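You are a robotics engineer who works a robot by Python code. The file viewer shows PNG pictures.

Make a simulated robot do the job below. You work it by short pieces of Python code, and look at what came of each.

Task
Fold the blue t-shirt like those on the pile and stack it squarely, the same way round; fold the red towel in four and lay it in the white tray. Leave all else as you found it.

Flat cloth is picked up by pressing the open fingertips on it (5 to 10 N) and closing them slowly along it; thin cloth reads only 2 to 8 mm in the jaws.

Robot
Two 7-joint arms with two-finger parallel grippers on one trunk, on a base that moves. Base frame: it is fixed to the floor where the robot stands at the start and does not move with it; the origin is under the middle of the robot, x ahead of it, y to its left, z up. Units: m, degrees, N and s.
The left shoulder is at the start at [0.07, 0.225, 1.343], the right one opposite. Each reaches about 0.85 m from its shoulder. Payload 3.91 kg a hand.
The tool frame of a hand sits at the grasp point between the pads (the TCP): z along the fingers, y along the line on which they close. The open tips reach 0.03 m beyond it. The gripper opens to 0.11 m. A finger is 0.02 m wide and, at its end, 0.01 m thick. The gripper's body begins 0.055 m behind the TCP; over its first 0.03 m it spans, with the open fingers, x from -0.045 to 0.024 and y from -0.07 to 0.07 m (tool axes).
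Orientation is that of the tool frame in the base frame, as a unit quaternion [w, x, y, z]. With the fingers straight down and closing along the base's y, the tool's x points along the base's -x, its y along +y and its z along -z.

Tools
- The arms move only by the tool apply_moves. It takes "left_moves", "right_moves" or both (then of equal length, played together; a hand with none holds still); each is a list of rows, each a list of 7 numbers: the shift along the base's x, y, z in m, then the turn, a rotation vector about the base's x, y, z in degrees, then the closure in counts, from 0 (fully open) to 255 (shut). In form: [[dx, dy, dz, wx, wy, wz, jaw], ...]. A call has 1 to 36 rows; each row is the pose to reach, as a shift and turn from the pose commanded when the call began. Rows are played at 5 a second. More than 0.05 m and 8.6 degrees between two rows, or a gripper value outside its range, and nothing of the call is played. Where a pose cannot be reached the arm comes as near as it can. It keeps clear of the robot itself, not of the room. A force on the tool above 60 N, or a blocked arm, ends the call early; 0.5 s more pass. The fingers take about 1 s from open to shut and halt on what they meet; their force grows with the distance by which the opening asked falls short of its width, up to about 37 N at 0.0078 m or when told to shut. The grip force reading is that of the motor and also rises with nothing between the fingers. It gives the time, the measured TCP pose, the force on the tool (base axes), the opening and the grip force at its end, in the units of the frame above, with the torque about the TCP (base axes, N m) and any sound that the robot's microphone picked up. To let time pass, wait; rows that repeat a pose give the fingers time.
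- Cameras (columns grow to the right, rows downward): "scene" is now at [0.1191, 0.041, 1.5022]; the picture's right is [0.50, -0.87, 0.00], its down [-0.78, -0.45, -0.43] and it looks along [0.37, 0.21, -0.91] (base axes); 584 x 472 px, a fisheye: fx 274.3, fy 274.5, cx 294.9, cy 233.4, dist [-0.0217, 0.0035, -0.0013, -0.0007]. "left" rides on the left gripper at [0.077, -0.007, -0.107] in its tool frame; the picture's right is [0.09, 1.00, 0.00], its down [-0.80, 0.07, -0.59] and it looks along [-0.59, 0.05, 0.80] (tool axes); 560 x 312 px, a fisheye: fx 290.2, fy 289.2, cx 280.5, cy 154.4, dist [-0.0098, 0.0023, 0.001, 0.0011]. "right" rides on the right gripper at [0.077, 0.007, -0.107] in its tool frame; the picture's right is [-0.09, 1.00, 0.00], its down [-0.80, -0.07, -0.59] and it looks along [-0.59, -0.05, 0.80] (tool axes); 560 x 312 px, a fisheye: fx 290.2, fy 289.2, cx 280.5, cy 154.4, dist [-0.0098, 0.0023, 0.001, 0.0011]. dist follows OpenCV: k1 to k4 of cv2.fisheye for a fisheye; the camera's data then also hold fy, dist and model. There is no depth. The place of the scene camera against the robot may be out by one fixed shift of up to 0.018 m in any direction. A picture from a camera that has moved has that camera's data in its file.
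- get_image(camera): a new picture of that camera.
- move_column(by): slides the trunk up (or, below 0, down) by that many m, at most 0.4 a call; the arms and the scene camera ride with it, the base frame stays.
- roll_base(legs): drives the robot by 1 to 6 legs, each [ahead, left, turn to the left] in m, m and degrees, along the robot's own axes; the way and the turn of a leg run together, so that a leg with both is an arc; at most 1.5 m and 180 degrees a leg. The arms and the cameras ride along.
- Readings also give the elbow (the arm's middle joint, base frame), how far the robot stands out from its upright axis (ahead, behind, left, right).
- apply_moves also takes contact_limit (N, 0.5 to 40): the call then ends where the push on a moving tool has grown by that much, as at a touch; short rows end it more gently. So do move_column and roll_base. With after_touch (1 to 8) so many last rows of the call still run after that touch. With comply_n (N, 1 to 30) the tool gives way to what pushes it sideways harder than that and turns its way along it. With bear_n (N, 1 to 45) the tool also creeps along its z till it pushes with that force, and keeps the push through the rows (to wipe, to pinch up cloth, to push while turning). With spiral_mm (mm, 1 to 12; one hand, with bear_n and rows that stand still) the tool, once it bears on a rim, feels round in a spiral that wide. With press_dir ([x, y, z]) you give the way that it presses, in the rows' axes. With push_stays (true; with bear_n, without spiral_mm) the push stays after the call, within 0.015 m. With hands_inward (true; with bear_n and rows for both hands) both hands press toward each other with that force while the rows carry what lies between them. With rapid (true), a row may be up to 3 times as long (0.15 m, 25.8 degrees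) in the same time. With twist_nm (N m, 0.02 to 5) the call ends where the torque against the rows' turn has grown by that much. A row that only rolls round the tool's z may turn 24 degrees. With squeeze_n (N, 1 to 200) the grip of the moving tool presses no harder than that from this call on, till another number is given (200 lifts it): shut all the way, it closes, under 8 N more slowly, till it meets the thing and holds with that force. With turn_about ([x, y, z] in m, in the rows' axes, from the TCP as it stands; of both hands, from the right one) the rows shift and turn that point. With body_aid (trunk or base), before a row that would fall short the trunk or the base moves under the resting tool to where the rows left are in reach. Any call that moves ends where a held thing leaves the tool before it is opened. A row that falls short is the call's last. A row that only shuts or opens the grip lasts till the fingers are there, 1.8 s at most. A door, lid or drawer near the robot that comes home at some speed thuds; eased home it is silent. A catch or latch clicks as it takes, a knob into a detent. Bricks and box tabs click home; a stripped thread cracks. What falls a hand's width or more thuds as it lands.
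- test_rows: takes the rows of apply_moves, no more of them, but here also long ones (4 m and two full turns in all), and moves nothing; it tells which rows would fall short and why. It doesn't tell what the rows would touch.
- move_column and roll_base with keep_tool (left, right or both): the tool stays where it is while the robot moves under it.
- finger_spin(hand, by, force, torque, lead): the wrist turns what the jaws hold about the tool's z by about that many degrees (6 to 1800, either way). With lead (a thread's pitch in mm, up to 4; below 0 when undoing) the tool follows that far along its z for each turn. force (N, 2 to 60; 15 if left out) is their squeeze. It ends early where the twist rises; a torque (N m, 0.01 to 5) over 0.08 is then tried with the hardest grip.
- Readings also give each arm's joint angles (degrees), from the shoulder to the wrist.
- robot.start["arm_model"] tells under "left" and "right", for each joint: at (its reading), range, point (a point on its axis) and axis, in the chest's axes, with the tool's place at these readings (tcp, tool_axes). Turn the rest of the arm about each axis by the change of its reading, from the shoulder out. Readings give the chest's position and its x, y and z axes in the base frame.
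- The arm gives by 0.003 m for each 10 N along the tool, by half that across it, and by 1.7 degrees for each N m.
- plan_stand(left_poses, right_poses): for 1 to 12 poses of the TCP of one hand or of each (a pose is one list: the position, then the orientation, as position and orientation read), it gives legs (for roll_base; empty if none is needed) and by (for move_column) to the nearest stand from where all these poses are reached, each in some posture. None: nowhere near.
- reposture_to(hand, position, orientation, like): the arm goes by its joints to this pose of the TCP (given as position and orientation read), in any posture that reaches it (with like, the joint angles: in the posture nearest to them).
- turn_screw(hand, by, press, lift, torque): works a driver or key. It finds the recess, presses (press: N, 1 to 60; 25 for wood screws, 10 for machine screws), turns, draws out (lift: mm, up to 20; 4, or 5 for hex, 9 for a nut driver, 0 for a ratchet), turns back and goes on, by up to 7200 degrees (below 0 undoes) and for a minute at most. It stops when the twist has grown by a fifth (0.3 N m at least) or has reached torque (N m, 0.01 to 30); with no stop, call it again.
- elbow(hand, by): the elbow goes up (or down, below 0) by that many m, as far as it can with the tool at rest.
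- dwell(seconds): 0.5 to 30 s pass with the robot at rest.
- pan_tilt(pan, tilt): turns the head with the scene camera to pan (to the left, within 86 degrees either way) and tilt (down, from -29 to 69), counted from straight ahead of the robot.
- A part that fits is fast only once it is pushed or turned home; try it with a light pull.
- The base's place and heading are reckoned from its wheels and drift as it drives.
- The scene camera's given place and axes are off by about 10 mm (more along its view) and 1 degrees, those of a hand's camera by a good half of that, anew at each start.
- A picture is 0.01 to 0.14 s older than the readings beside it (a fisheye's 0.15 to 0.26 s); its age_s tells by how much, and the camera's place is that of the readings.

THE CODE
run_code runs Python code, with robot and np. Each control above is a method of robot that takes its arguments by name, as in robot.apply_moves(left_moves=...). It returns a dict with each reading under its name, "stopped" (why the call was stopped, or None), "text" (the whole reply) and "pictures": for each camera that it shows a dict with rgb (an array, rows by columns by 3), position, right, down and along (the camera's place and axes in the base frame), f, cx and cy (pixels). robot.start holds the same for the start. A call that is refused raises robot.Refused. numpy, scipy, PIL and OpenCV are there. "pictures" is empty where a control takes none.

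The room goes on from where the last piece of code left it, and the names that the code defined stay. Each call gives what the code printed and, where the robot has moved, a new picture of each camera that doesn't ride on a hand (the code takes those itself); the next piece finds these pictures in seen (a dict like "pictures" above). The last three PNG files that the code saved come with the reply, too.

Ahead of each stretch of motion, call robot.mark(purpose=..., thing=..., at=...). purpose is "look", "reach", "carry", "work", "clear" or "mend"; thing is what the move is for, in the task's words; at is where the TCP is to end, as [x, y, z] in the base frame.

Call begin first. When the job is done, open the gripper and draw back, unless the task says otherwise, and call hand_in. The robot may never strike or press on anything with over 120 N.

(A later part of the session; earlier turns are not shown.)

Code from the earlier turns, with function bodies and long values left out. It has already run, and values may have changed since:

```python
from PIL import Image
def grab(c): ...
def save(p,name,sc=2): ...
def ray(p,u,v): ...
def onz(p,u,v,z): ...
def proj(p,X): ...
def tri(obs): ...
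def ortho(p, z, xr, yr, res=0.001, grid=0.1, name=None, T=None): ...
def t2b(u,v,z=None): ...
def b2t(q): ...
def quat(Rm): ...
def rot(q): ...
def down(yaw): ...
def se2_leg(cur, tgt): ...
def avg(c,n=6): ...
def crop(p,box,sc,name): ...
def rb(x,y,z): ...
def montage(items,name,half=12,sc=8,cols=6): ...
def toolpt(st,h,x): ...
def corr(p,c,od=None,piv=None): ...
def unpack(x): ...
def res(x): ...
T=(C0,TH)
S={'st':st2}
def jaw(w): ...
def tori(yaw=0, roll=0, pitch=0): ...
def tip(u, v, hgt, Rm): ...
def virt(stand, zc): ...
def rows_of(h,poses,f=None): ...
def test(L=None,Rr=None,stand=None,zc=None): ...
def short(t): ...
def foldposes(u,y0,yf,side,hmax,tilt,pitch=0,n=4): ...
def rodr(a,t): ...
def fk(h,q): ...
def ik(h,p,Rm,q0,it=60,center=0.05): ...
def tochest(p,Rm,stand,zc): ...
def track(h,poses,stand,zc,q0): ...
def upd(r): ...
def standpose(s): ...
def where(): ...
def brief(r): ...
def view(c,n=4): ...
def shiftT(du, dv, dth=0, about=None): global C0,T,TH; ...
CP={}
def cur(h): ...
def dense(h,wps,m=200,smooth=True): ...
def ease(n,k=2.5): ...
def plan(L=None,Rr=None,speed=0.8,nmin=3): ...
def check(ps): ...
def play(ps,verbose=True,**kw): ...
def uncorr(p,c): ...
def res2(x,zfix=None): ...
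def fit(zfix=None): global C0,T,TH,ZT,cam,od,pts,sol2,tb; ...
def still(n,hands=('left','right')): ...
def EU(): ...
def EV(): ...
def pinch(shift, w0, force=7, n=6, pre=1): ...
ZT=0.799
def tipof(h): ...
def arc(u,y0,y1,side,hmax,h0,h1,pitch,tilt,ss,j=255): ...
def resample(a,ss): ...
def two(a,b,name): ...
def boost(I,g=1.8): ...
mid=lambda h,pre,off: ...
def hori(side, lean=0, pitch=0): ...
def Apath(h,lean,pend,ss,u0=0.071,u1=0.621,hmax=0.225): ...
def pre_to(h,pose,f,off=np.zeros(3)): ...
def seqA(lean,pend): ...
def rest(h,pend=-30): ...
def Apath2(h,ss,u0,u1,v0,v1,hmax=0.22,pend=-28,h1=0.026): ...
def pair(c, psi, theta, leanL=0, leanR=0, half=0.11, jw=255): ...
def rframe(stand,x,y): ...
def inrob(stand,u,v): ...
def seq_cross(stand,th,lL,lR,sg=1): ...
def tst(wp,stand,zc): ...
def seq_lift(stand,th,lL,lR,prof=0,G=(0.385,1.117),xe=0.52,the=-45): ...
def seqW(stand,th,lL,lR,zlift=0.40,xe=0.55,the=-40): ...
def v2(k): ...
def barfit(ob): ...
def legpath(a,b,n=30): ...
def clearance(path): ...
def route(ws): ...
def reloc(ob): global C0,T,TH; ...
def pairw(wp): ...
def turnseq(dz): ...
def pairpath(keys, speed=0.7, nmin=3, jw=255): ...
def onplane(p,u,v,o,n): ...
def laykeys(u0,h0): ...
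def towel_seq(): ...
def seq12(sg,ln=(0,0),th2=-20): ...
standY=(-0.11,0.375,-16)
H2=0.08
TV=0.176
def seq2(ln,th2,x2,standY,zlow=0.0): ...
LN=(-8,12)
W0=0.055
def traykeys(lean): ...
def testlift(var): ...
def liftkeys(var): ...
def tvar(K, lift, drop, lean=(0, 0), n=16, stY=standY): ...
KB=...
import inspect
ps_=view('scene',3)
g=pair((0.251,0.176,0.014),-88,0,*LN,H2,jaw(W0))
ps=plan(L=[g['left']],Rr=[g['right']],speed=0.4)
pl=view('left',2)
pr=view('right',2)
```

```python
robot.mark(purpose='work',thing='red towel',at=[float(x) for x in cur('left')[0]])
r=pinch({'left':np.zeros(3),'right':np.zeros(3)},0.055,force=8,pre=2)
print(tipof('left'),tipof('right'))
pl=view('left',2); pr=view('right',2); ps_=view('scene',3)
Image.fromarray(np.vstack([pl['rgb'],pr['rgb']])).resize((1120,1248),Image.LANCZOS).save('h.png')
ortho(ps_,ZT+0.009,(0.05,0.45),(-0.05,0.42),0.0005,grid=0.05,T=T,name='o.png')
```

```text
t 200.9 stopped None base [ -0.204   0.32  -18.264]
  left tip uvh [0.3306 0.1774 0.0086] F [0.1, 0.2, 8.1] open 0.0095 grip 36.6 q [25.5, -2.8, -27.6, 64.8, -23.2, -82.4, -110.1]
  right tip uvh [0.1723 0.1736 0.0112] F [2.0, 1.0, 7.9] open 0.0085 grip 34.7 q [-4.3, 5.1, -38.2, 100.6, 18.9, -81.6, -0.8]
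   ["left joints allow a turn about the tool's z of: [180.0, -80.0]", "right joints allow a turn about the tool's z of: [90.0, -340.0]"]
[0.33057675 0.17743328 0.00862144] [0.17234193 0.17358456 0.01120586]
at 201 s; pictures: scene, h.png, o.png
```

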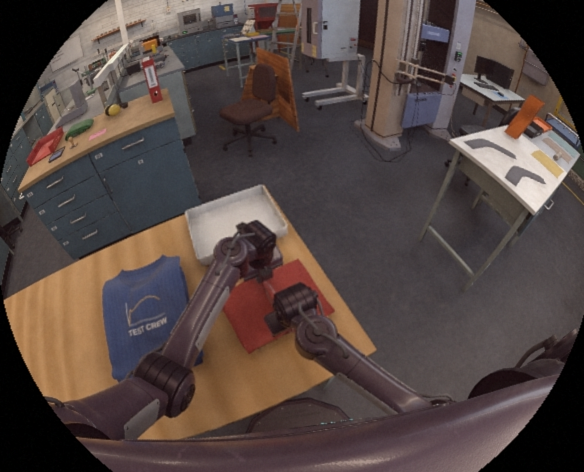

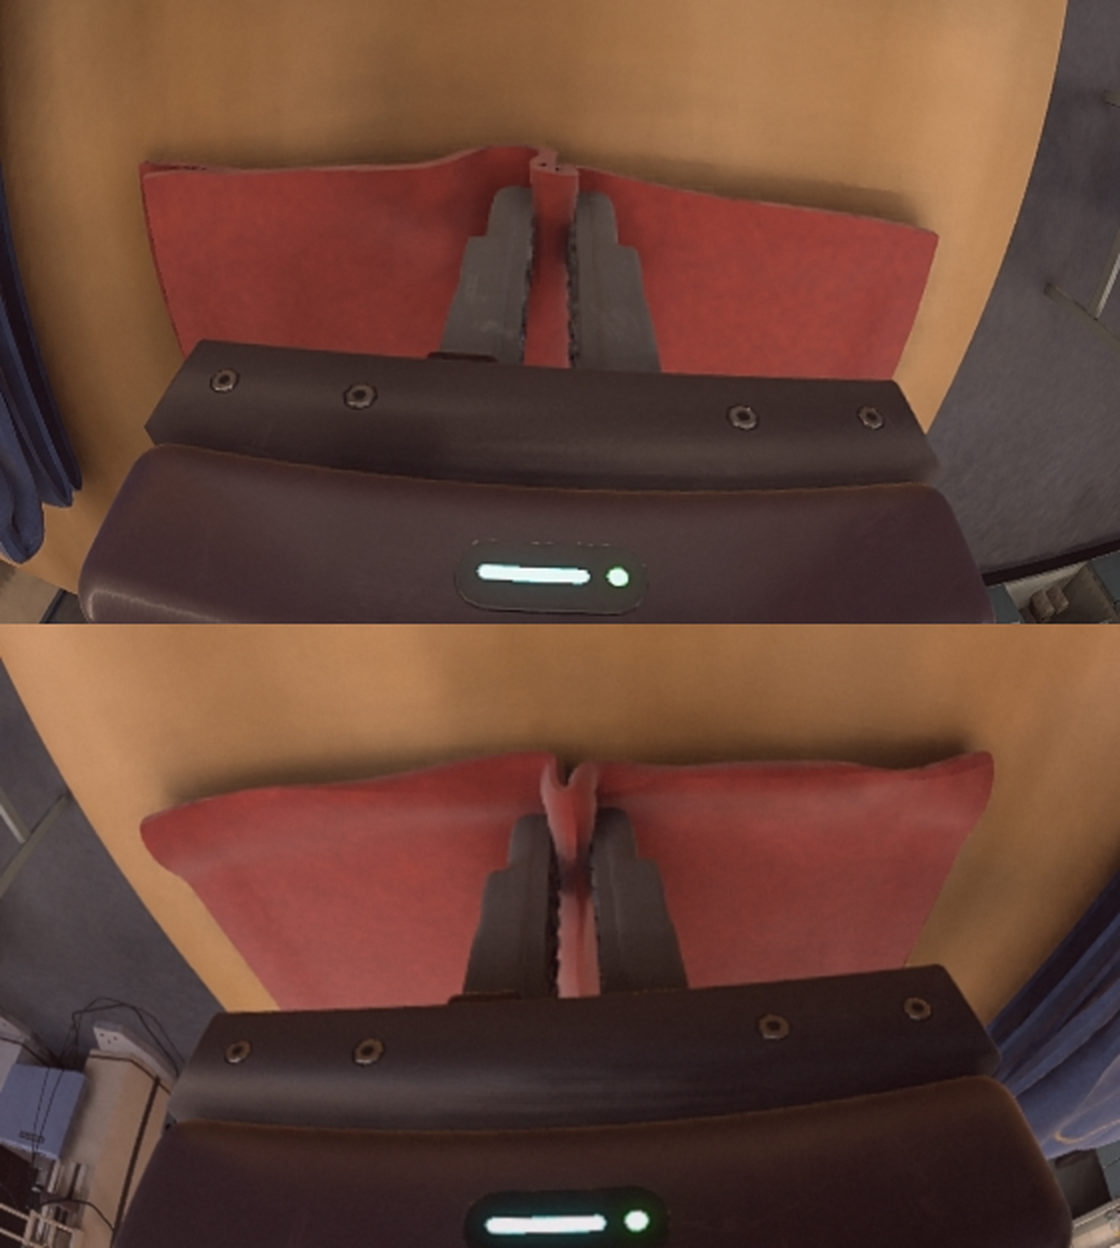

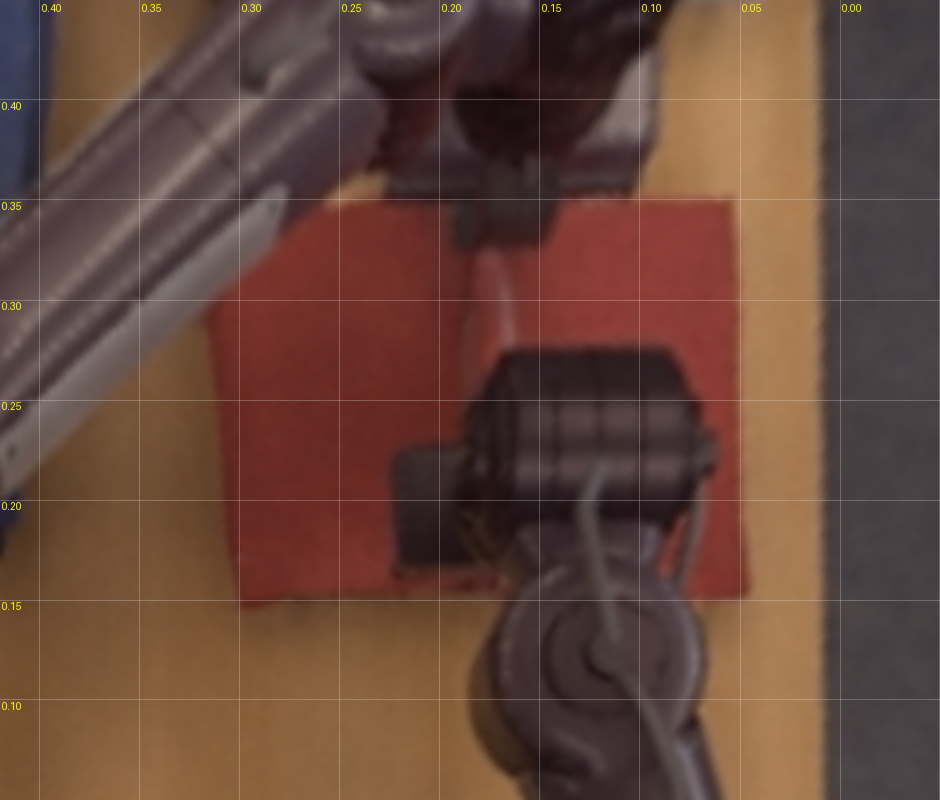

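```python
pl=view('left',6); pr=view('right',6)
a=Image.fromarray(pl['rgb'][55:125,225:325]).resize((1000,700),Image.BICUBIC); b=Image.fromarray(pr['rgb'][50:120,235:335]).resize((1000,700),Image.BICUBIC)
Image.fromarray(np.clip(np.vstack([np.array(a),np.array(b)])*1.4,0,255).astype(np.uint8)).save('z.png')
tl,tr=tipof('left'),tipof('right'); c=(tl+tr)/2
k0=(c[0],c[1],c[2],-88.6,0,*LN,0.0792)
ps=pairpath([k0]+KB,0.55)
print(len(ps['left'])); print(check(ps))
```

```text
37
REF the rows must be a list of 1 to 36 entries
at 201 s; pictures: z.png
```

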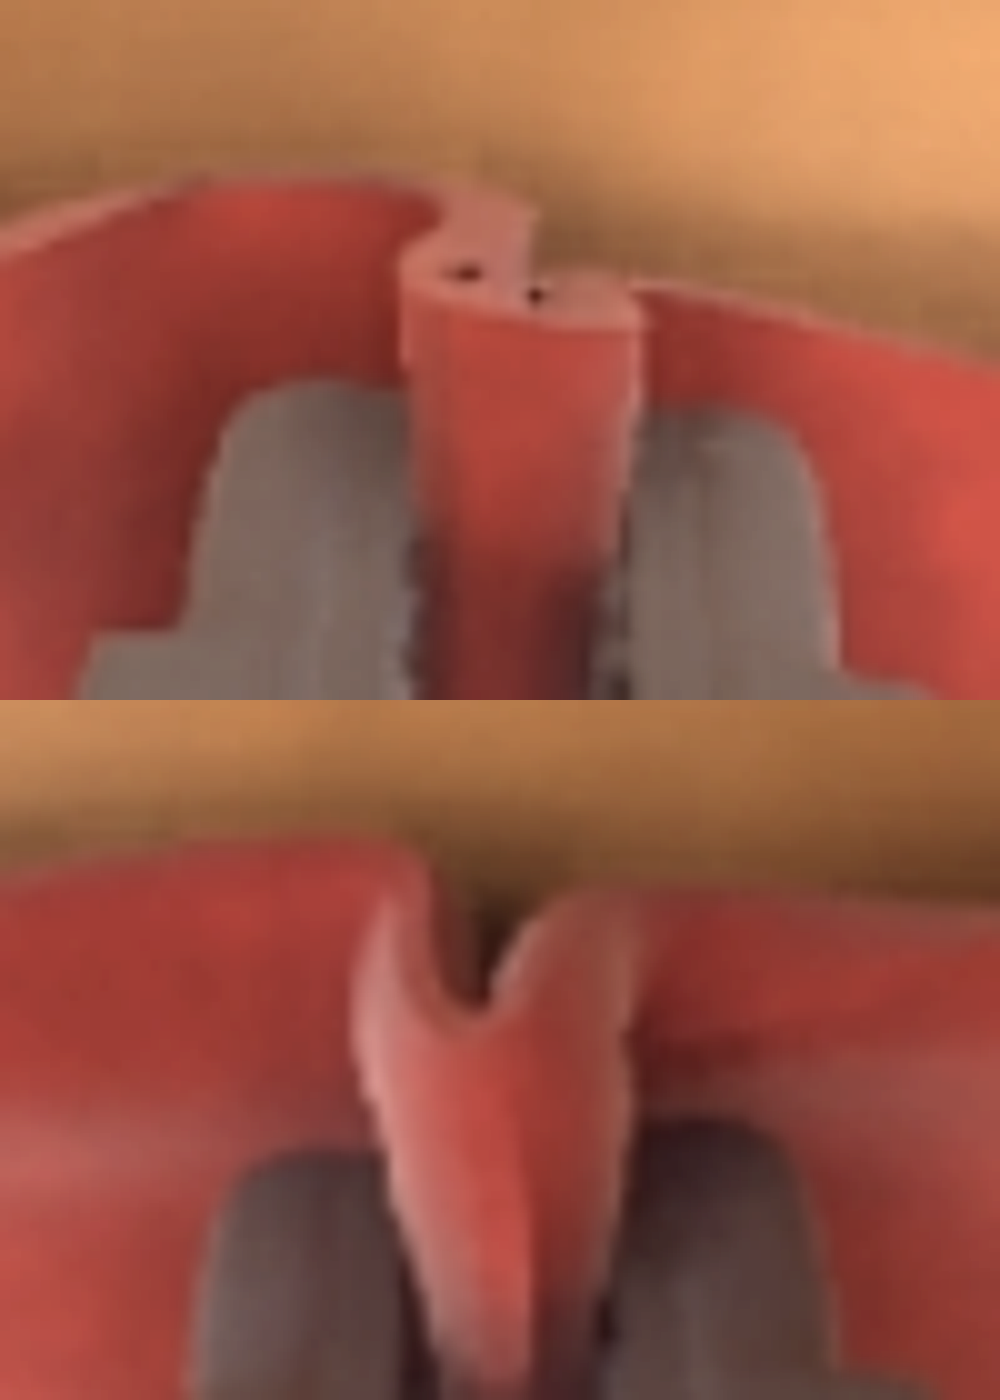

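```python
ps=pairpath([k0]+KB,0.6)
print(len(ps['left'])); print(check(ps))
pA=pairpath([k0]+KB[:2],0.55); print(len(pA['left']),check(pA))
for i,(p,Rm,j) in enumerate(ps['left']):
    t=p+Rm.apply([0,0,0.03]); p2,R2,_=ps['right'][i]; t2=p2+R2.apply([0,0,0.03])
    print(i,np.round([*b2t(t),t[2]-ZT],3),np.round([*b2t(t2),t2[2]-ZT],3))
```

```text
33
every row is in reach
9 every row is in reach
0 [0.331 0.177 0.015] [0.172 0.174 0.015]
1 [0.331 0.177 0.028] [0.172 0.173 0.028]
2 [0.333 0.177 0.047] [0.173 0.173 0.047]
3 [0.335 0.177 0.069] [0.175 0.171 0.069]
4 [0.34  0.176 0.091] [0.18  0.169 0.091]
5 [0.35  0.175 0.115] [0.19  0.165 0.115]
6 [0.362 0.174 0.135] [0.202 0.16  0.135]
7 [0.372 0.173 0.147] [0.213 0.156 0.147]
8 [0.381 0.174 0.155] [0.222 0.151 0.155]
9 [0.389 0.176 0.163] [0.232 0.145 0.163]
10 [0.397 0.179 0.169] [0.243 0.139 0.169]
11 [0.405 0.182 0.175] [0.253 0.133 0.175]
12 [0.413 0.186 0.179] [0.264 0.126 0.179]
13 [0.42  0.189 0.183] [0.276 0.119 0.183]
14 [0.426 0.192 0.187] [0.287 0.113 0.187]
15 [0.433 0.195 0.189] [0.299 0.107 0.189]
16 [0.439 0.197 0.191] [0.311 0.101 0.191]
17 [0.445 0.198 0.193] [0.323 0.095 0.193]
18 [0.452 0.199 0.194] [0.336 0.09  0.194]
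19 [0.459 0.2   0.196] [0.349 0.084 0.196]
20 [0.465 0.201 0.197] [0.362 0.079 0.197]
21 [0.47  0.202 0.198] [0.374 0.074 0.198]
22 [0.475 0.202 0.199] [0.387 0.069 0.199]
23 [0.48  0.202 0.2  ] [0.399 0.064 0.2  ]
24 [0.483 0.202 0.2  ] [0.41 0.06 0.2 ]
25 [0.485 0.203 0.2  ] [0.421 0.056 0.2  ]
26 [0.486 0.203 0.2  ] [0.431 0.052 0.2  ]
27 [0.487 0.202 0.2  ] [0.442 0.049 0.2  ]
28 [0.487 0.202 0.2  ] [0.451 0.046 0.2  ]
29 [0.486 0.201 0.2  ] [0.461 0.043 0.2  ]
30 [0.485 0.201 0.2  ] [0.469 0.042 0.2  ]
31 [0.485 0.2   0.2  ] [0.474 0.041 0.2  ]
32 [0.484 0.2   0.2  ] [0.476 0.04  0.2  ]
at 201 s; pictures: scene
```

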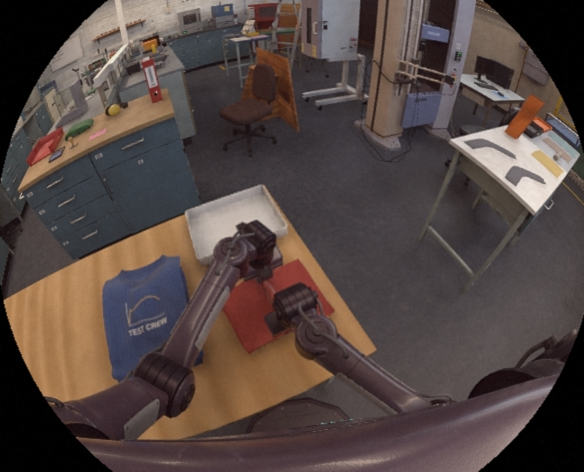

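```python
pA=pairpath([k0]+KB[:2],0.45); print(len(pA['left']),check(pA))
robot.mark(purpose='work',thing='red towel',at=[float(x) for x in pA['left'][-1][0]])
r=play(pA)
pl=view('left',2); pr=view('right',2); ps_=view('scene',3)
Image.fromarray(np.vstack([pl['rgb'],pr['rgb']])).resize((1120,1248),Image.LANCZOS).save('h.png')
Image.fromarray(np.clip(ps_['rgb'][170:380,160:400]*1.3,0,255).astype(np.uint8)).resize((960,840),Image.BICUBIC).save('s.png')
```

```text
11 every row is in reach
t 203.5 stopped None base [ -0.204   0.32  -18.264]
  left tip uvh [0.3692 0.1748 0.1411] F [-2.0, -0.6, -0.7] open 0.0088 grip 34.1 q [30.4, -5.2, -22.9, 77.5, -25.9, -98.6, -106.9]
  right tip uvh [0.2111 0.1561 0.1415] F [1.5, 1.2, -0.8] open 0.008 grip 33.3 q [-1.4, 7.0, -35.6, 118.0, 17.2, -88.3, -4.9]
   ["left joints allow a turn about the tool's z of: [110.0, -110.0]", "right joints allow a turn about the tool's z of: [220.0, -220.0]"]
at 204 s; pictures: scene, h.png, s.png
```

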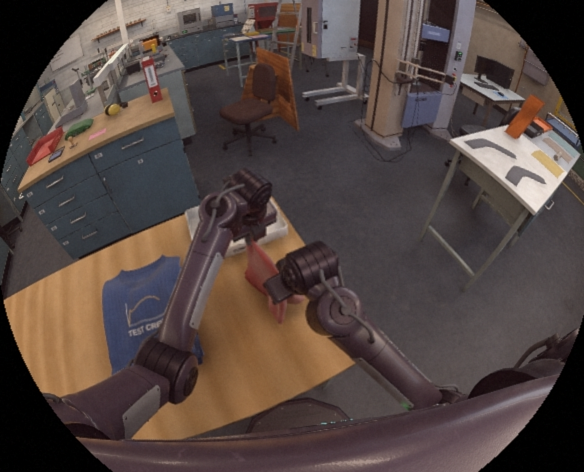

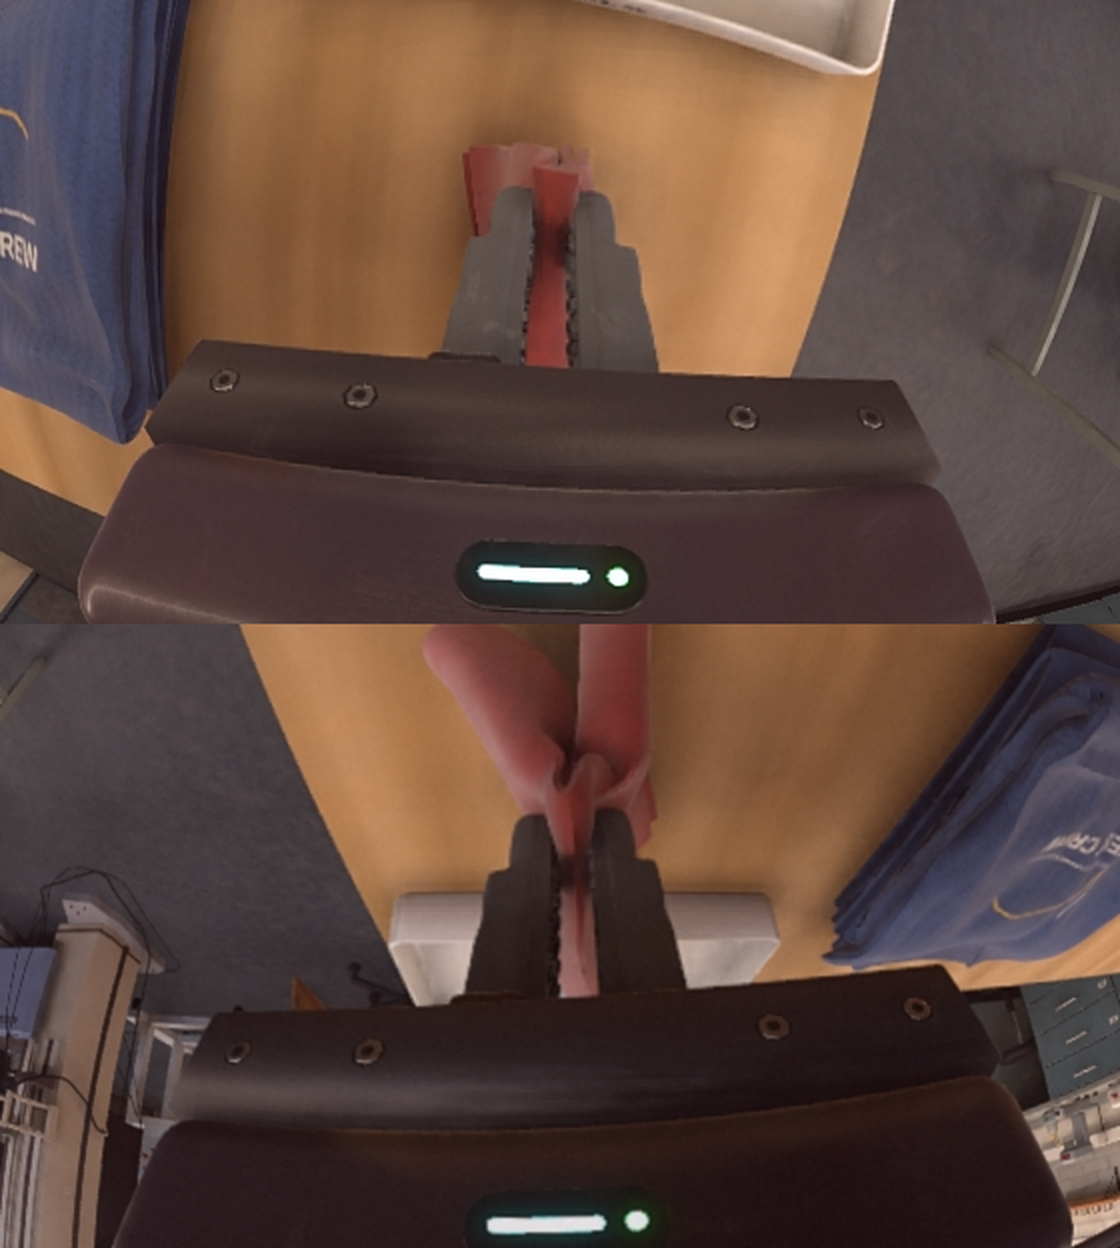

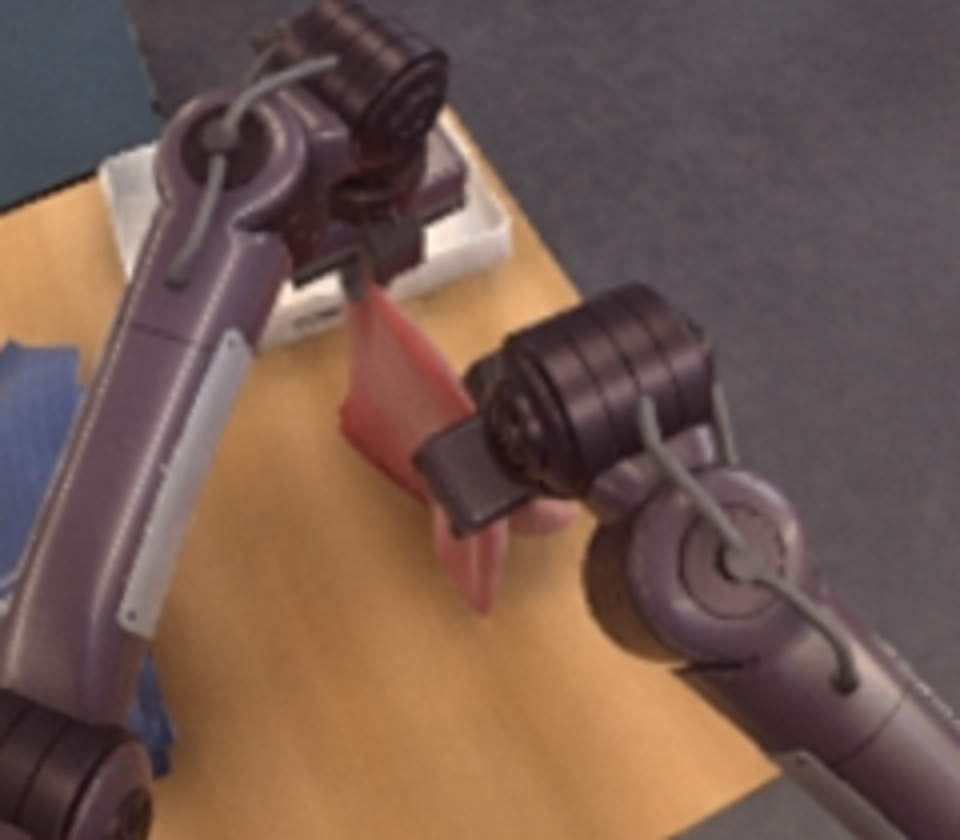

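```python
pB=pairpath(KB[1:],0.75); print(len(pB['left'])); t=check(pB); print(t)
if t.startswith('every'):
    robot.mark(purpose='carry',thing='red towel',at=[float(x) for x in pB['left'][-1][0]])
    r=play(pB); print(r['text'])
    pl=view('left',2); pr=view('right',2); ps_=view('scene',3)
    Image.fromarray(np.vstack([pl['rgb'],pr['rgb']])).resize((1120,1248),Image.LANCZOS).save('h.png')
    Image.fromarray(np.clip(ps_['rgb'][130:340,160:400]*1.3,0,255).astype(np.uint8)).resize((960,840),Image.BICUBIC).save('s.png')
```

```text
18
every row is in reach
t 209.6 stopped None base [ -0.204   0.32  -18.264]
  left tip uvh [0.4846 0.2014 0.1957] F [1.0, 0.1, -0.7] open 0.0073 grip 28.1 q [34.5, 7.5, -40.2, 80.8, 27.0, -76.3, -63.3]
  right tip uvh [0.4761 0.0404 0.196 ] F [-2.2, 0.3, 0.1] open 0.0075 grip 31.6 q [36.4, 0.9, -20.2, 71.4, -18.6, -61.8, -64.6]
   ["left joints allow a turn about the tool's z of: [270.0, -80.0]", "right joints allow a turn about the tool's z of: [60.0, -230.0]"]
time_s: 209.6
left_position: [0.6695, 0.4079, 1.0171]
left_orientation: [0.219, 0.569, 0.741, 0.281]
left_force: [1.0, 0.1, -0.7]
left_torque: [-0.18, 0.08, -0.16]
left_opening: 0.0073
left_gripper_force: 28.1
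left_joint angles: [34.5, 7.5, -40.2, 80.8, 27.0, -76.3, -63.3]
left_elbow: [0.252, 0.565, 1.083]
right_position: [0.7105, 0.252, 1.0173]
right_orientation: [-0.282, 0.739, -0.571, 0.22]
right_force: [-2.2, 0.3, 0.1]
right_torque: [0.43, -0.39, -0.05]
right_opening: 0.0075
right_gripper_force: 31.6
right_joint angles: [36.4, 0.9, -20.2, 71.4, -18.6, -61.8, -64.6]
right_elbow: [0.257, 0.091, 1.09]
left joints allow a turn about the tool's z of: [270.0, -80.0]
right joints allow a turn about the tool's z of: [60.0, -230.0]
trunk travel left (down, up): [-0.816, 0.124]
robot x, y, heading: [-0.0028, 0.3157, -0.5]
stands out: [0.75, 0.26, 0.33, 0.29]
chest position: [0.003, 0.3173, 1.3206]
chest axes: [[0.9999, -0.0144, -0.0049], [0.0144, 0.9999, 0.0], [0.0049, -0.0001, 1.0]]
head pan, tilt: [-8.1, 49.9]
at 210 s; pictures: scene, h.png, s.png
```

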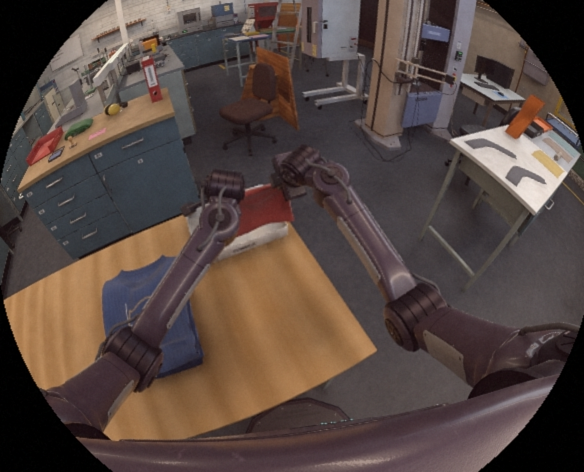

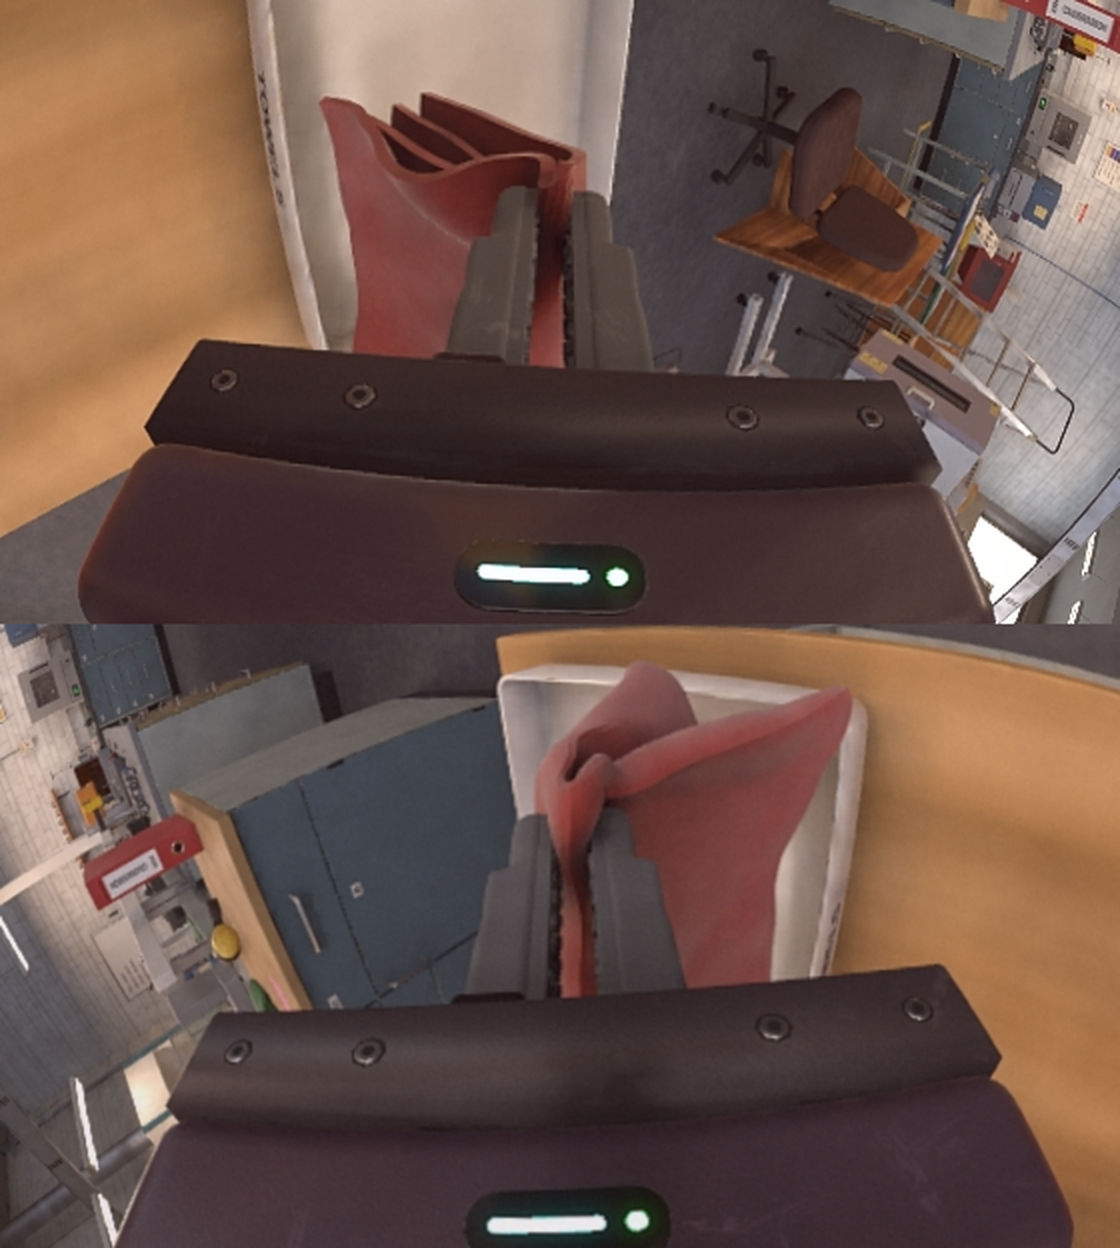

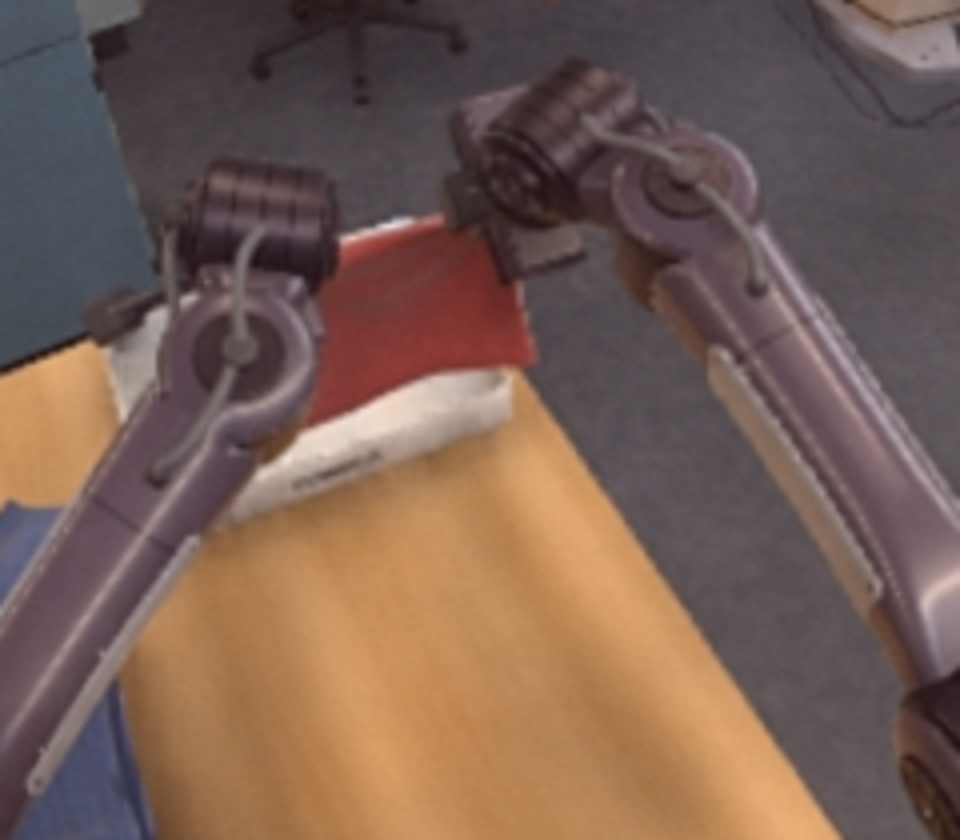

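```python
pl=view('left',6); pr=view('right',6); ps_=view('scene',4)
a=Image.fromarray(pl['rgb'][30:190,140:340]).resize((1000,800),Image.BICUBIC); b=Image.fromarray(pr['rgb'][0:190,240:440]).resize((1000,950),Image.BICUBIC)
Image.fromarray(np.clip(np.array(a)*1.6,0,255).astype(np.uint8)).save('z.png')
Image.fromarray(np.clip(np.array(b)*1.5,0,255).astype(np.uint8)).save('z2.png')
A=ortho(pl,ZT+0.045,(0.38,0.76),(-0.04,0.4),0.0007,grid=0.05,T=T); B=ortho(pr,ZT+0.045,(0.38,0.76),(-0.04,0.4),0.0007,grid=0.05,T=T)
Image.fromarray(np.hstack([np.array(A),np.array(B)])).save('o.png')
```

```text
at 211 s; pictures: z.png, z2.png, o.png
```

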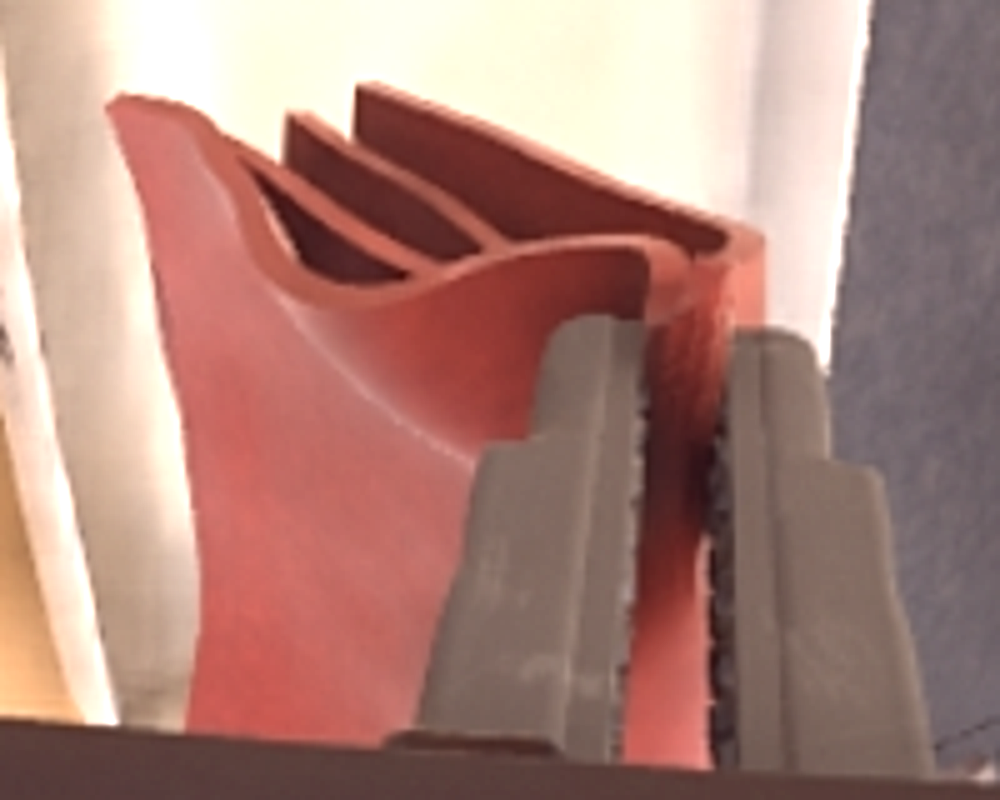

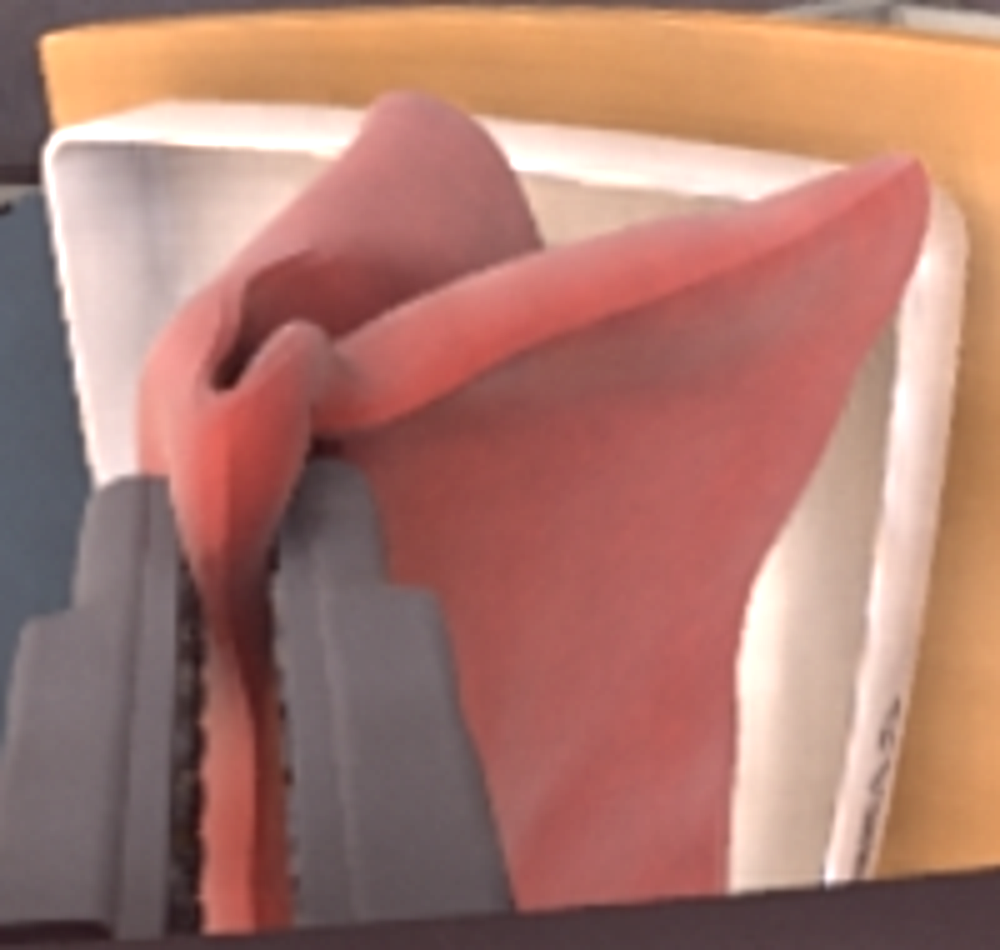

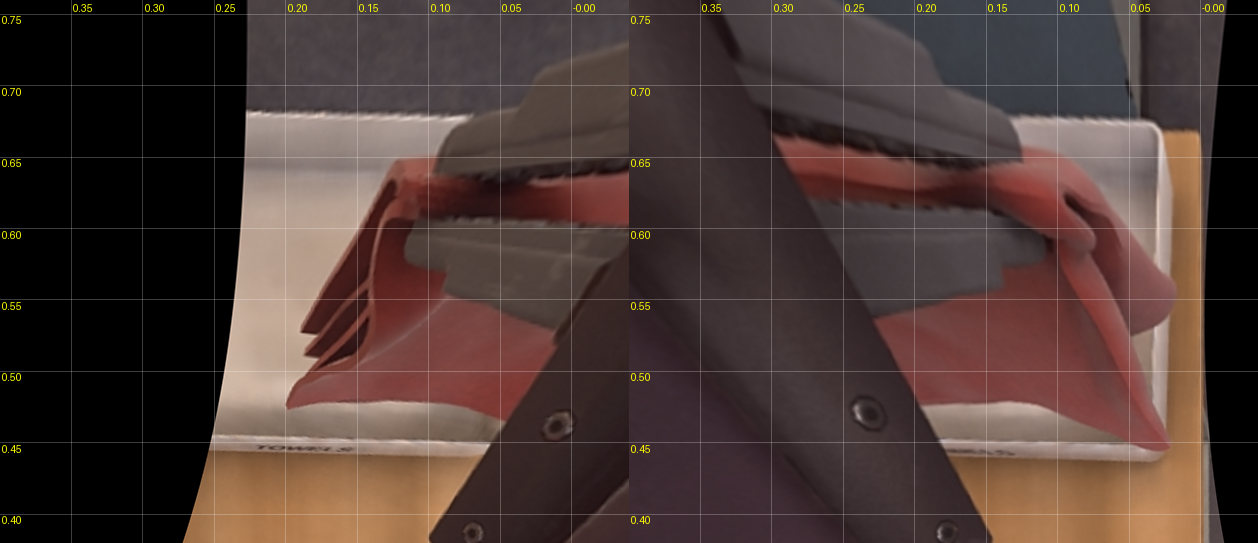

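```python
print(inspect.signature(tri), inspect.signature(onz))
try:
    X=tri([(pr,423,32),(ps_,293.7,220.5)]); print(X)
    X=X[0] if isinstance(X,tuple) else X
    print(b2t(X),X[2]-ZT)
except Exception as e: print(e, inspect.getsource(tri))
legs=route([standY]); print(where())
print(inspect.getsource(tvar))
```

```text
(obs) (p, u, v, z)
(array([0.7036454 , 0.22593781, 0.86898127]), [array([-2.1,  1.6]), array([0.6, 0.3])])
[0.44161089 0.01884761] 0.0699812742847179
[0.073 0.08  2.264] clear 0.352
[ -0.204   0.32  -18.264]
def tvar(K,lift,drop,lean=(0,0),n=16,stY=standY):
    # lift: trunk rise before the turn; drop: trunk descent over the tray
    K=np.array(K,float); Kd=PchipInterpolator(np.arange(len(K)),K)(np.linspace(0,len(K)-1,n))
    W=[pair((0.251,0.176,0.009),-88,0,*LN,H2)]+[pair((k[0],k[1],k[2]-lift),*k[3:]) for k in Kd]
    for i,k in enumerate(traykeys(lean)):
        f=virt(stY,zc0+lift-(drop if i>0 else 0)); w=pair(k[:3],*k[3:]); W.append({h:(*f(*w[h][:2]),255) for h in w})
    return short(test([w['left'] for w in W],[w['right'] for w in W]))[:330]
at 211 s; pictures: none, as the robot has not moved
```

```python
gg=pair((0.66,TV,0.14),-1.5,-45,0,0,H2)
robot.mark(purpose='carry',thing='red towel',at=[float(x) for x in gg['left'][0]])
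r=upd(robot.roll_base(legs=[[float(x) for x in legs[0]]])); CP.clear(); brief(r); print(r['text'])
pl=view('left',3); pr=view('right',3); ps_=view('scene',3)
Image.fromarray(np.vstack([pl['rgb'],pr['rgb']])).resize((1120,1248),Image.LANCZOS).save('h.png')
A=ortho(pl,ZT+0.045,(0.38,0.76),(-0.04,0.4),0.0007,grid=0.05,T=T); B=ortho(pr,ZT+0.045,(0.38,0.76),(-0.04,0.4),0.0007,grid=0.05,T=T); Cc=ortho(ps_,ZT+0.045,(0.38,0.76),(-0.04,0.4),0.0007,grid=0.05,T=T)
Image.fromarray(np.hstack([np.array(A),np.array(B),np.array(Cc)])).save('o.png')
```

```text
t 212.5 stopped None base [ -0.111   0.374 -16.164]
  left tip uvh [0.5816 0.2854 0.1955] F [1.7, -0.4, -1.7] open 0.0071 grip 27.8 q [34.5, 7.5, -40.1, 81.0, 26.9, -76.3, -63.3]
  right tip uvh [0.5797 0.1243 0.1963] F [-0.5, 0.6, -1.0] open 0.0075 grip 31.6 q [36.3, 0.8, -19.8, 71.6, -19.1, -61.8, -64.6]
time_s: 212.5
left_position: [0.7365, 0.5167, 1.0169]
left_orientation: [0.213, 0.554, 0.752, 0.285]
left_force: [1.7, -0.4, -1.7]
left_torque: [0.1, 0.07, -0.2]
left_opening: 0.0071
left_gripper_force: 27.8
left_joint angles: [34.5, 7.5, -40.1, 81.0, 26.9, -76.3, -63.3]
left_elbow: [0.313, 0.656, 1.083]
right_position: [0.7838, 0.3626, 1.0176]
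right_orientation: [-0.289, 0.75, -0.556, 0.213]
right_force: [-0.5, 0.6, -1.0]
right_torque: [0.36, -0.32, -0.05]
right_opening: 0.0075
right_gripper_force: 31.6
right_joint angles: [36.3, 0.8, -19.8, 71.6, -19.1, -61.8, -64.6]
right_elbow: [0.336, 0.183, 1.09]
trunk travel left (down, up): [-0.816, 0.124]
robot x, y, heading: [0.0693, 0.3957, 1.6]
stands out: [0.75, 0.26, 0.33, 0.28]
chest position: [0.0746, 0.3991, 1.3205]
chest axes: [[0.9996, 0.0265, -0.0052], [-0.0265, 0.9996, -0.0004], [0.0052, 0.0005, 1.0]]
head pan, tilt: [-8.1, 49.9]
at 213 s; pictures: scene, h.png, o.png
```

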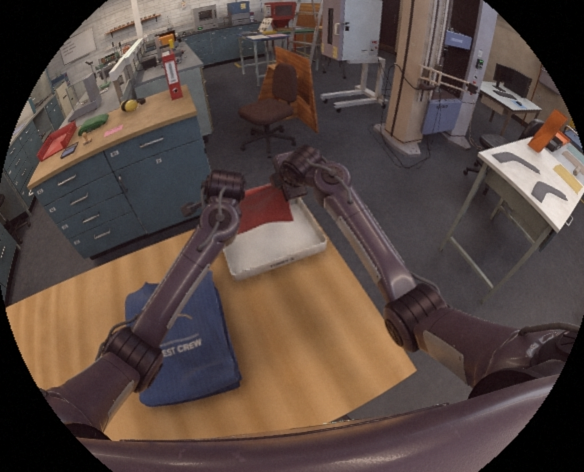

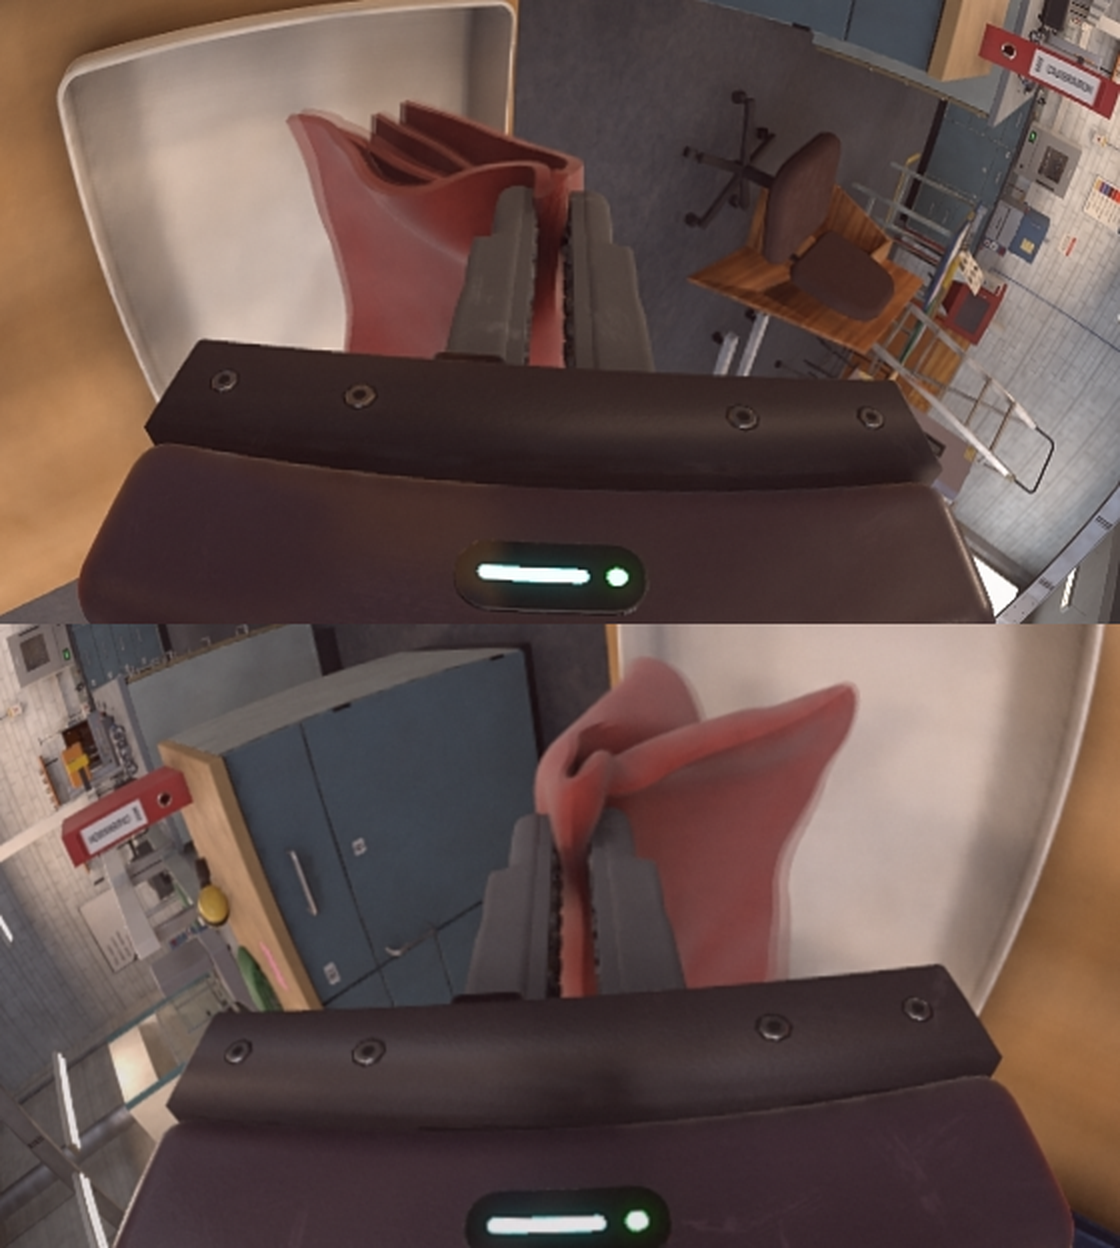

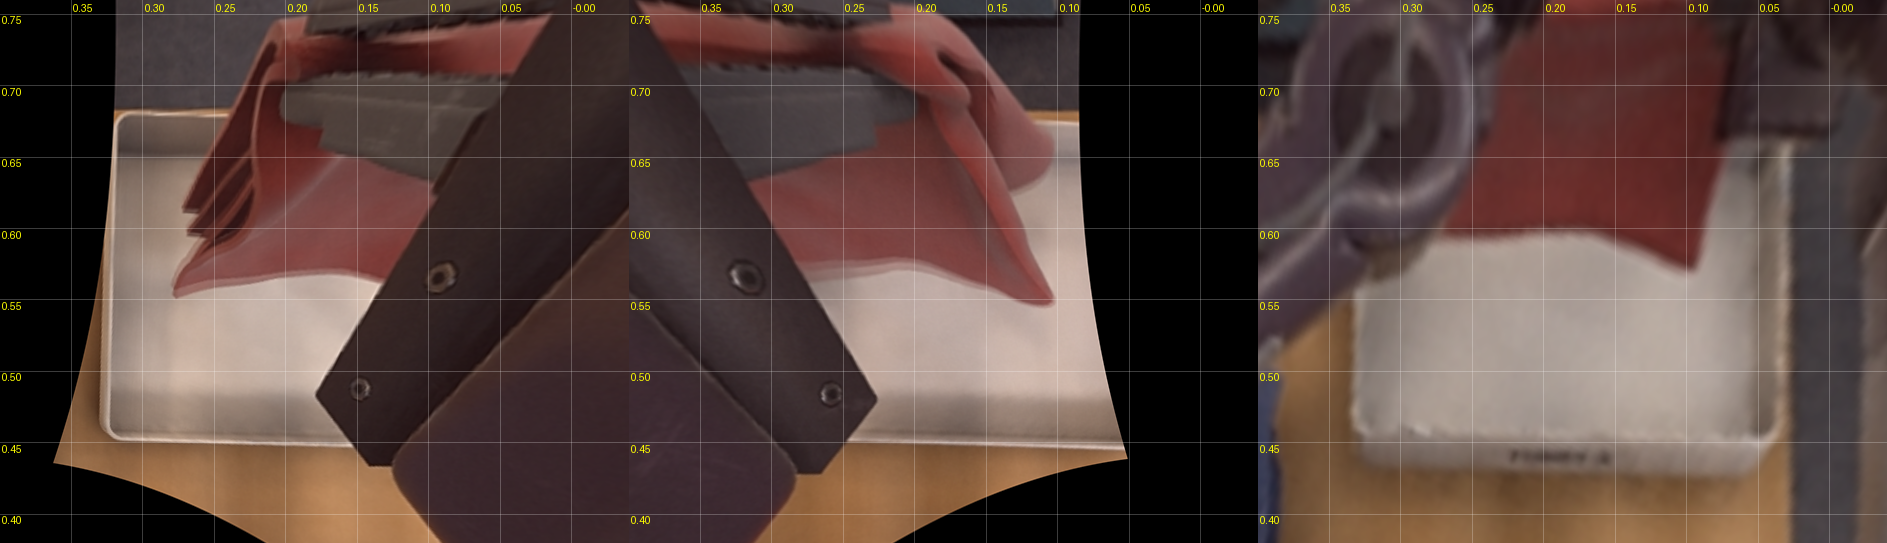

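```python
TV=0.176
tl,tr=tipof('left'),tipof('right'); c=(tl+tr)/2; d=tl-tr; psi0=-np.degrees(np.arctan2(d[0],d[1])); print(c,psi0,np.linalg.norm(d)/2)
for th in(-45,-55,-65):
    for u in(0.68,0.70,0.72,0.74):
        W=[pair((u,TV,0.19),-1.5,th,0,0,H2),pair((u,TV,0.13),-1.5,th,0,0,H2),pair((u-0.05,TV,0.12),-1.5,th,0,0,H2),pair((0.54,TV,0.07),-1.5,-42,0,0,H2),pair((0.495,TV,0.02),-1.5,-35,0,0,H2)]
        print(th,u,short(test([w['left'] for w in W],[w['right'] for w in W]))[:260])
```

```text
[0.58065348 0.20484648 0.19591624] -0.6507848555709793 0.08056234601776618
-45 0.68 right hand would fall short: row 2 (row 2: the arm is stretched; short by 0.029 m and 0.0 deg
-45 0.7 right hand would fall short: row 1, 2, 3 (row 1: joint 4 at its end ; short by 0.012 m and 0.0 deg
-45 0.72 left hand would fall short: row 2 (row 2: the arm is stretched; short by 0.03 m and 0.0 deg | right hand would fall short: row 1, 2, 3 (row 1: the arm is stretched; short by 0.033 m and 1.0 deg
-45 0.74 left hand would fall short: row 1, 2, 3 (row 1: the arm is stretched; short by 0.01 m and 0.0 deg | right hand would fall short: row 1, 2, 3 (row 1: the arm is stretched; short by 0.054 m and 1.0 deg
-55 0.68 every row is in reach
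-55 0.7 right hand would fall short: row 2 (row 2: the arm is stretched; short by 0.046 m and 0.0 deg
-55 0.72 right hand would fall short: row 1, 2, 3 (row 1: the arm is stretched; short by 0.017 m and 2.0 deg
-55 0.74 left hand would fall short: row 2 (row 2: joint 4 at its end ; short by 0.048 m and 0.0 deg | right hand would fall short: row 1, 2, 3 (row 1: the arm is stretched; short by 0.039 m and 3.0 deg
-65 0.68 every row is in reach
-65 0.7 right hand would fall short: row 2 (row 2: joint 4 at its end ; short by 0.031 m and 0.0 deg
-65 0.72 right hand would fall short: row 1, 2, 3 (row 1: the arm is stretched; short by 0.009 m and 1.0 deg
-65 0.74 left hand would fall short: row 2 (row 2: joint 4 at its end ; short by 0.038 m and 0.0 deg | right hand would fall short: row 1, 2, 3 (row 1: the arm is stretched; short by 0.03 m and 4.0 deg
at 216 s; pictures: scene
```

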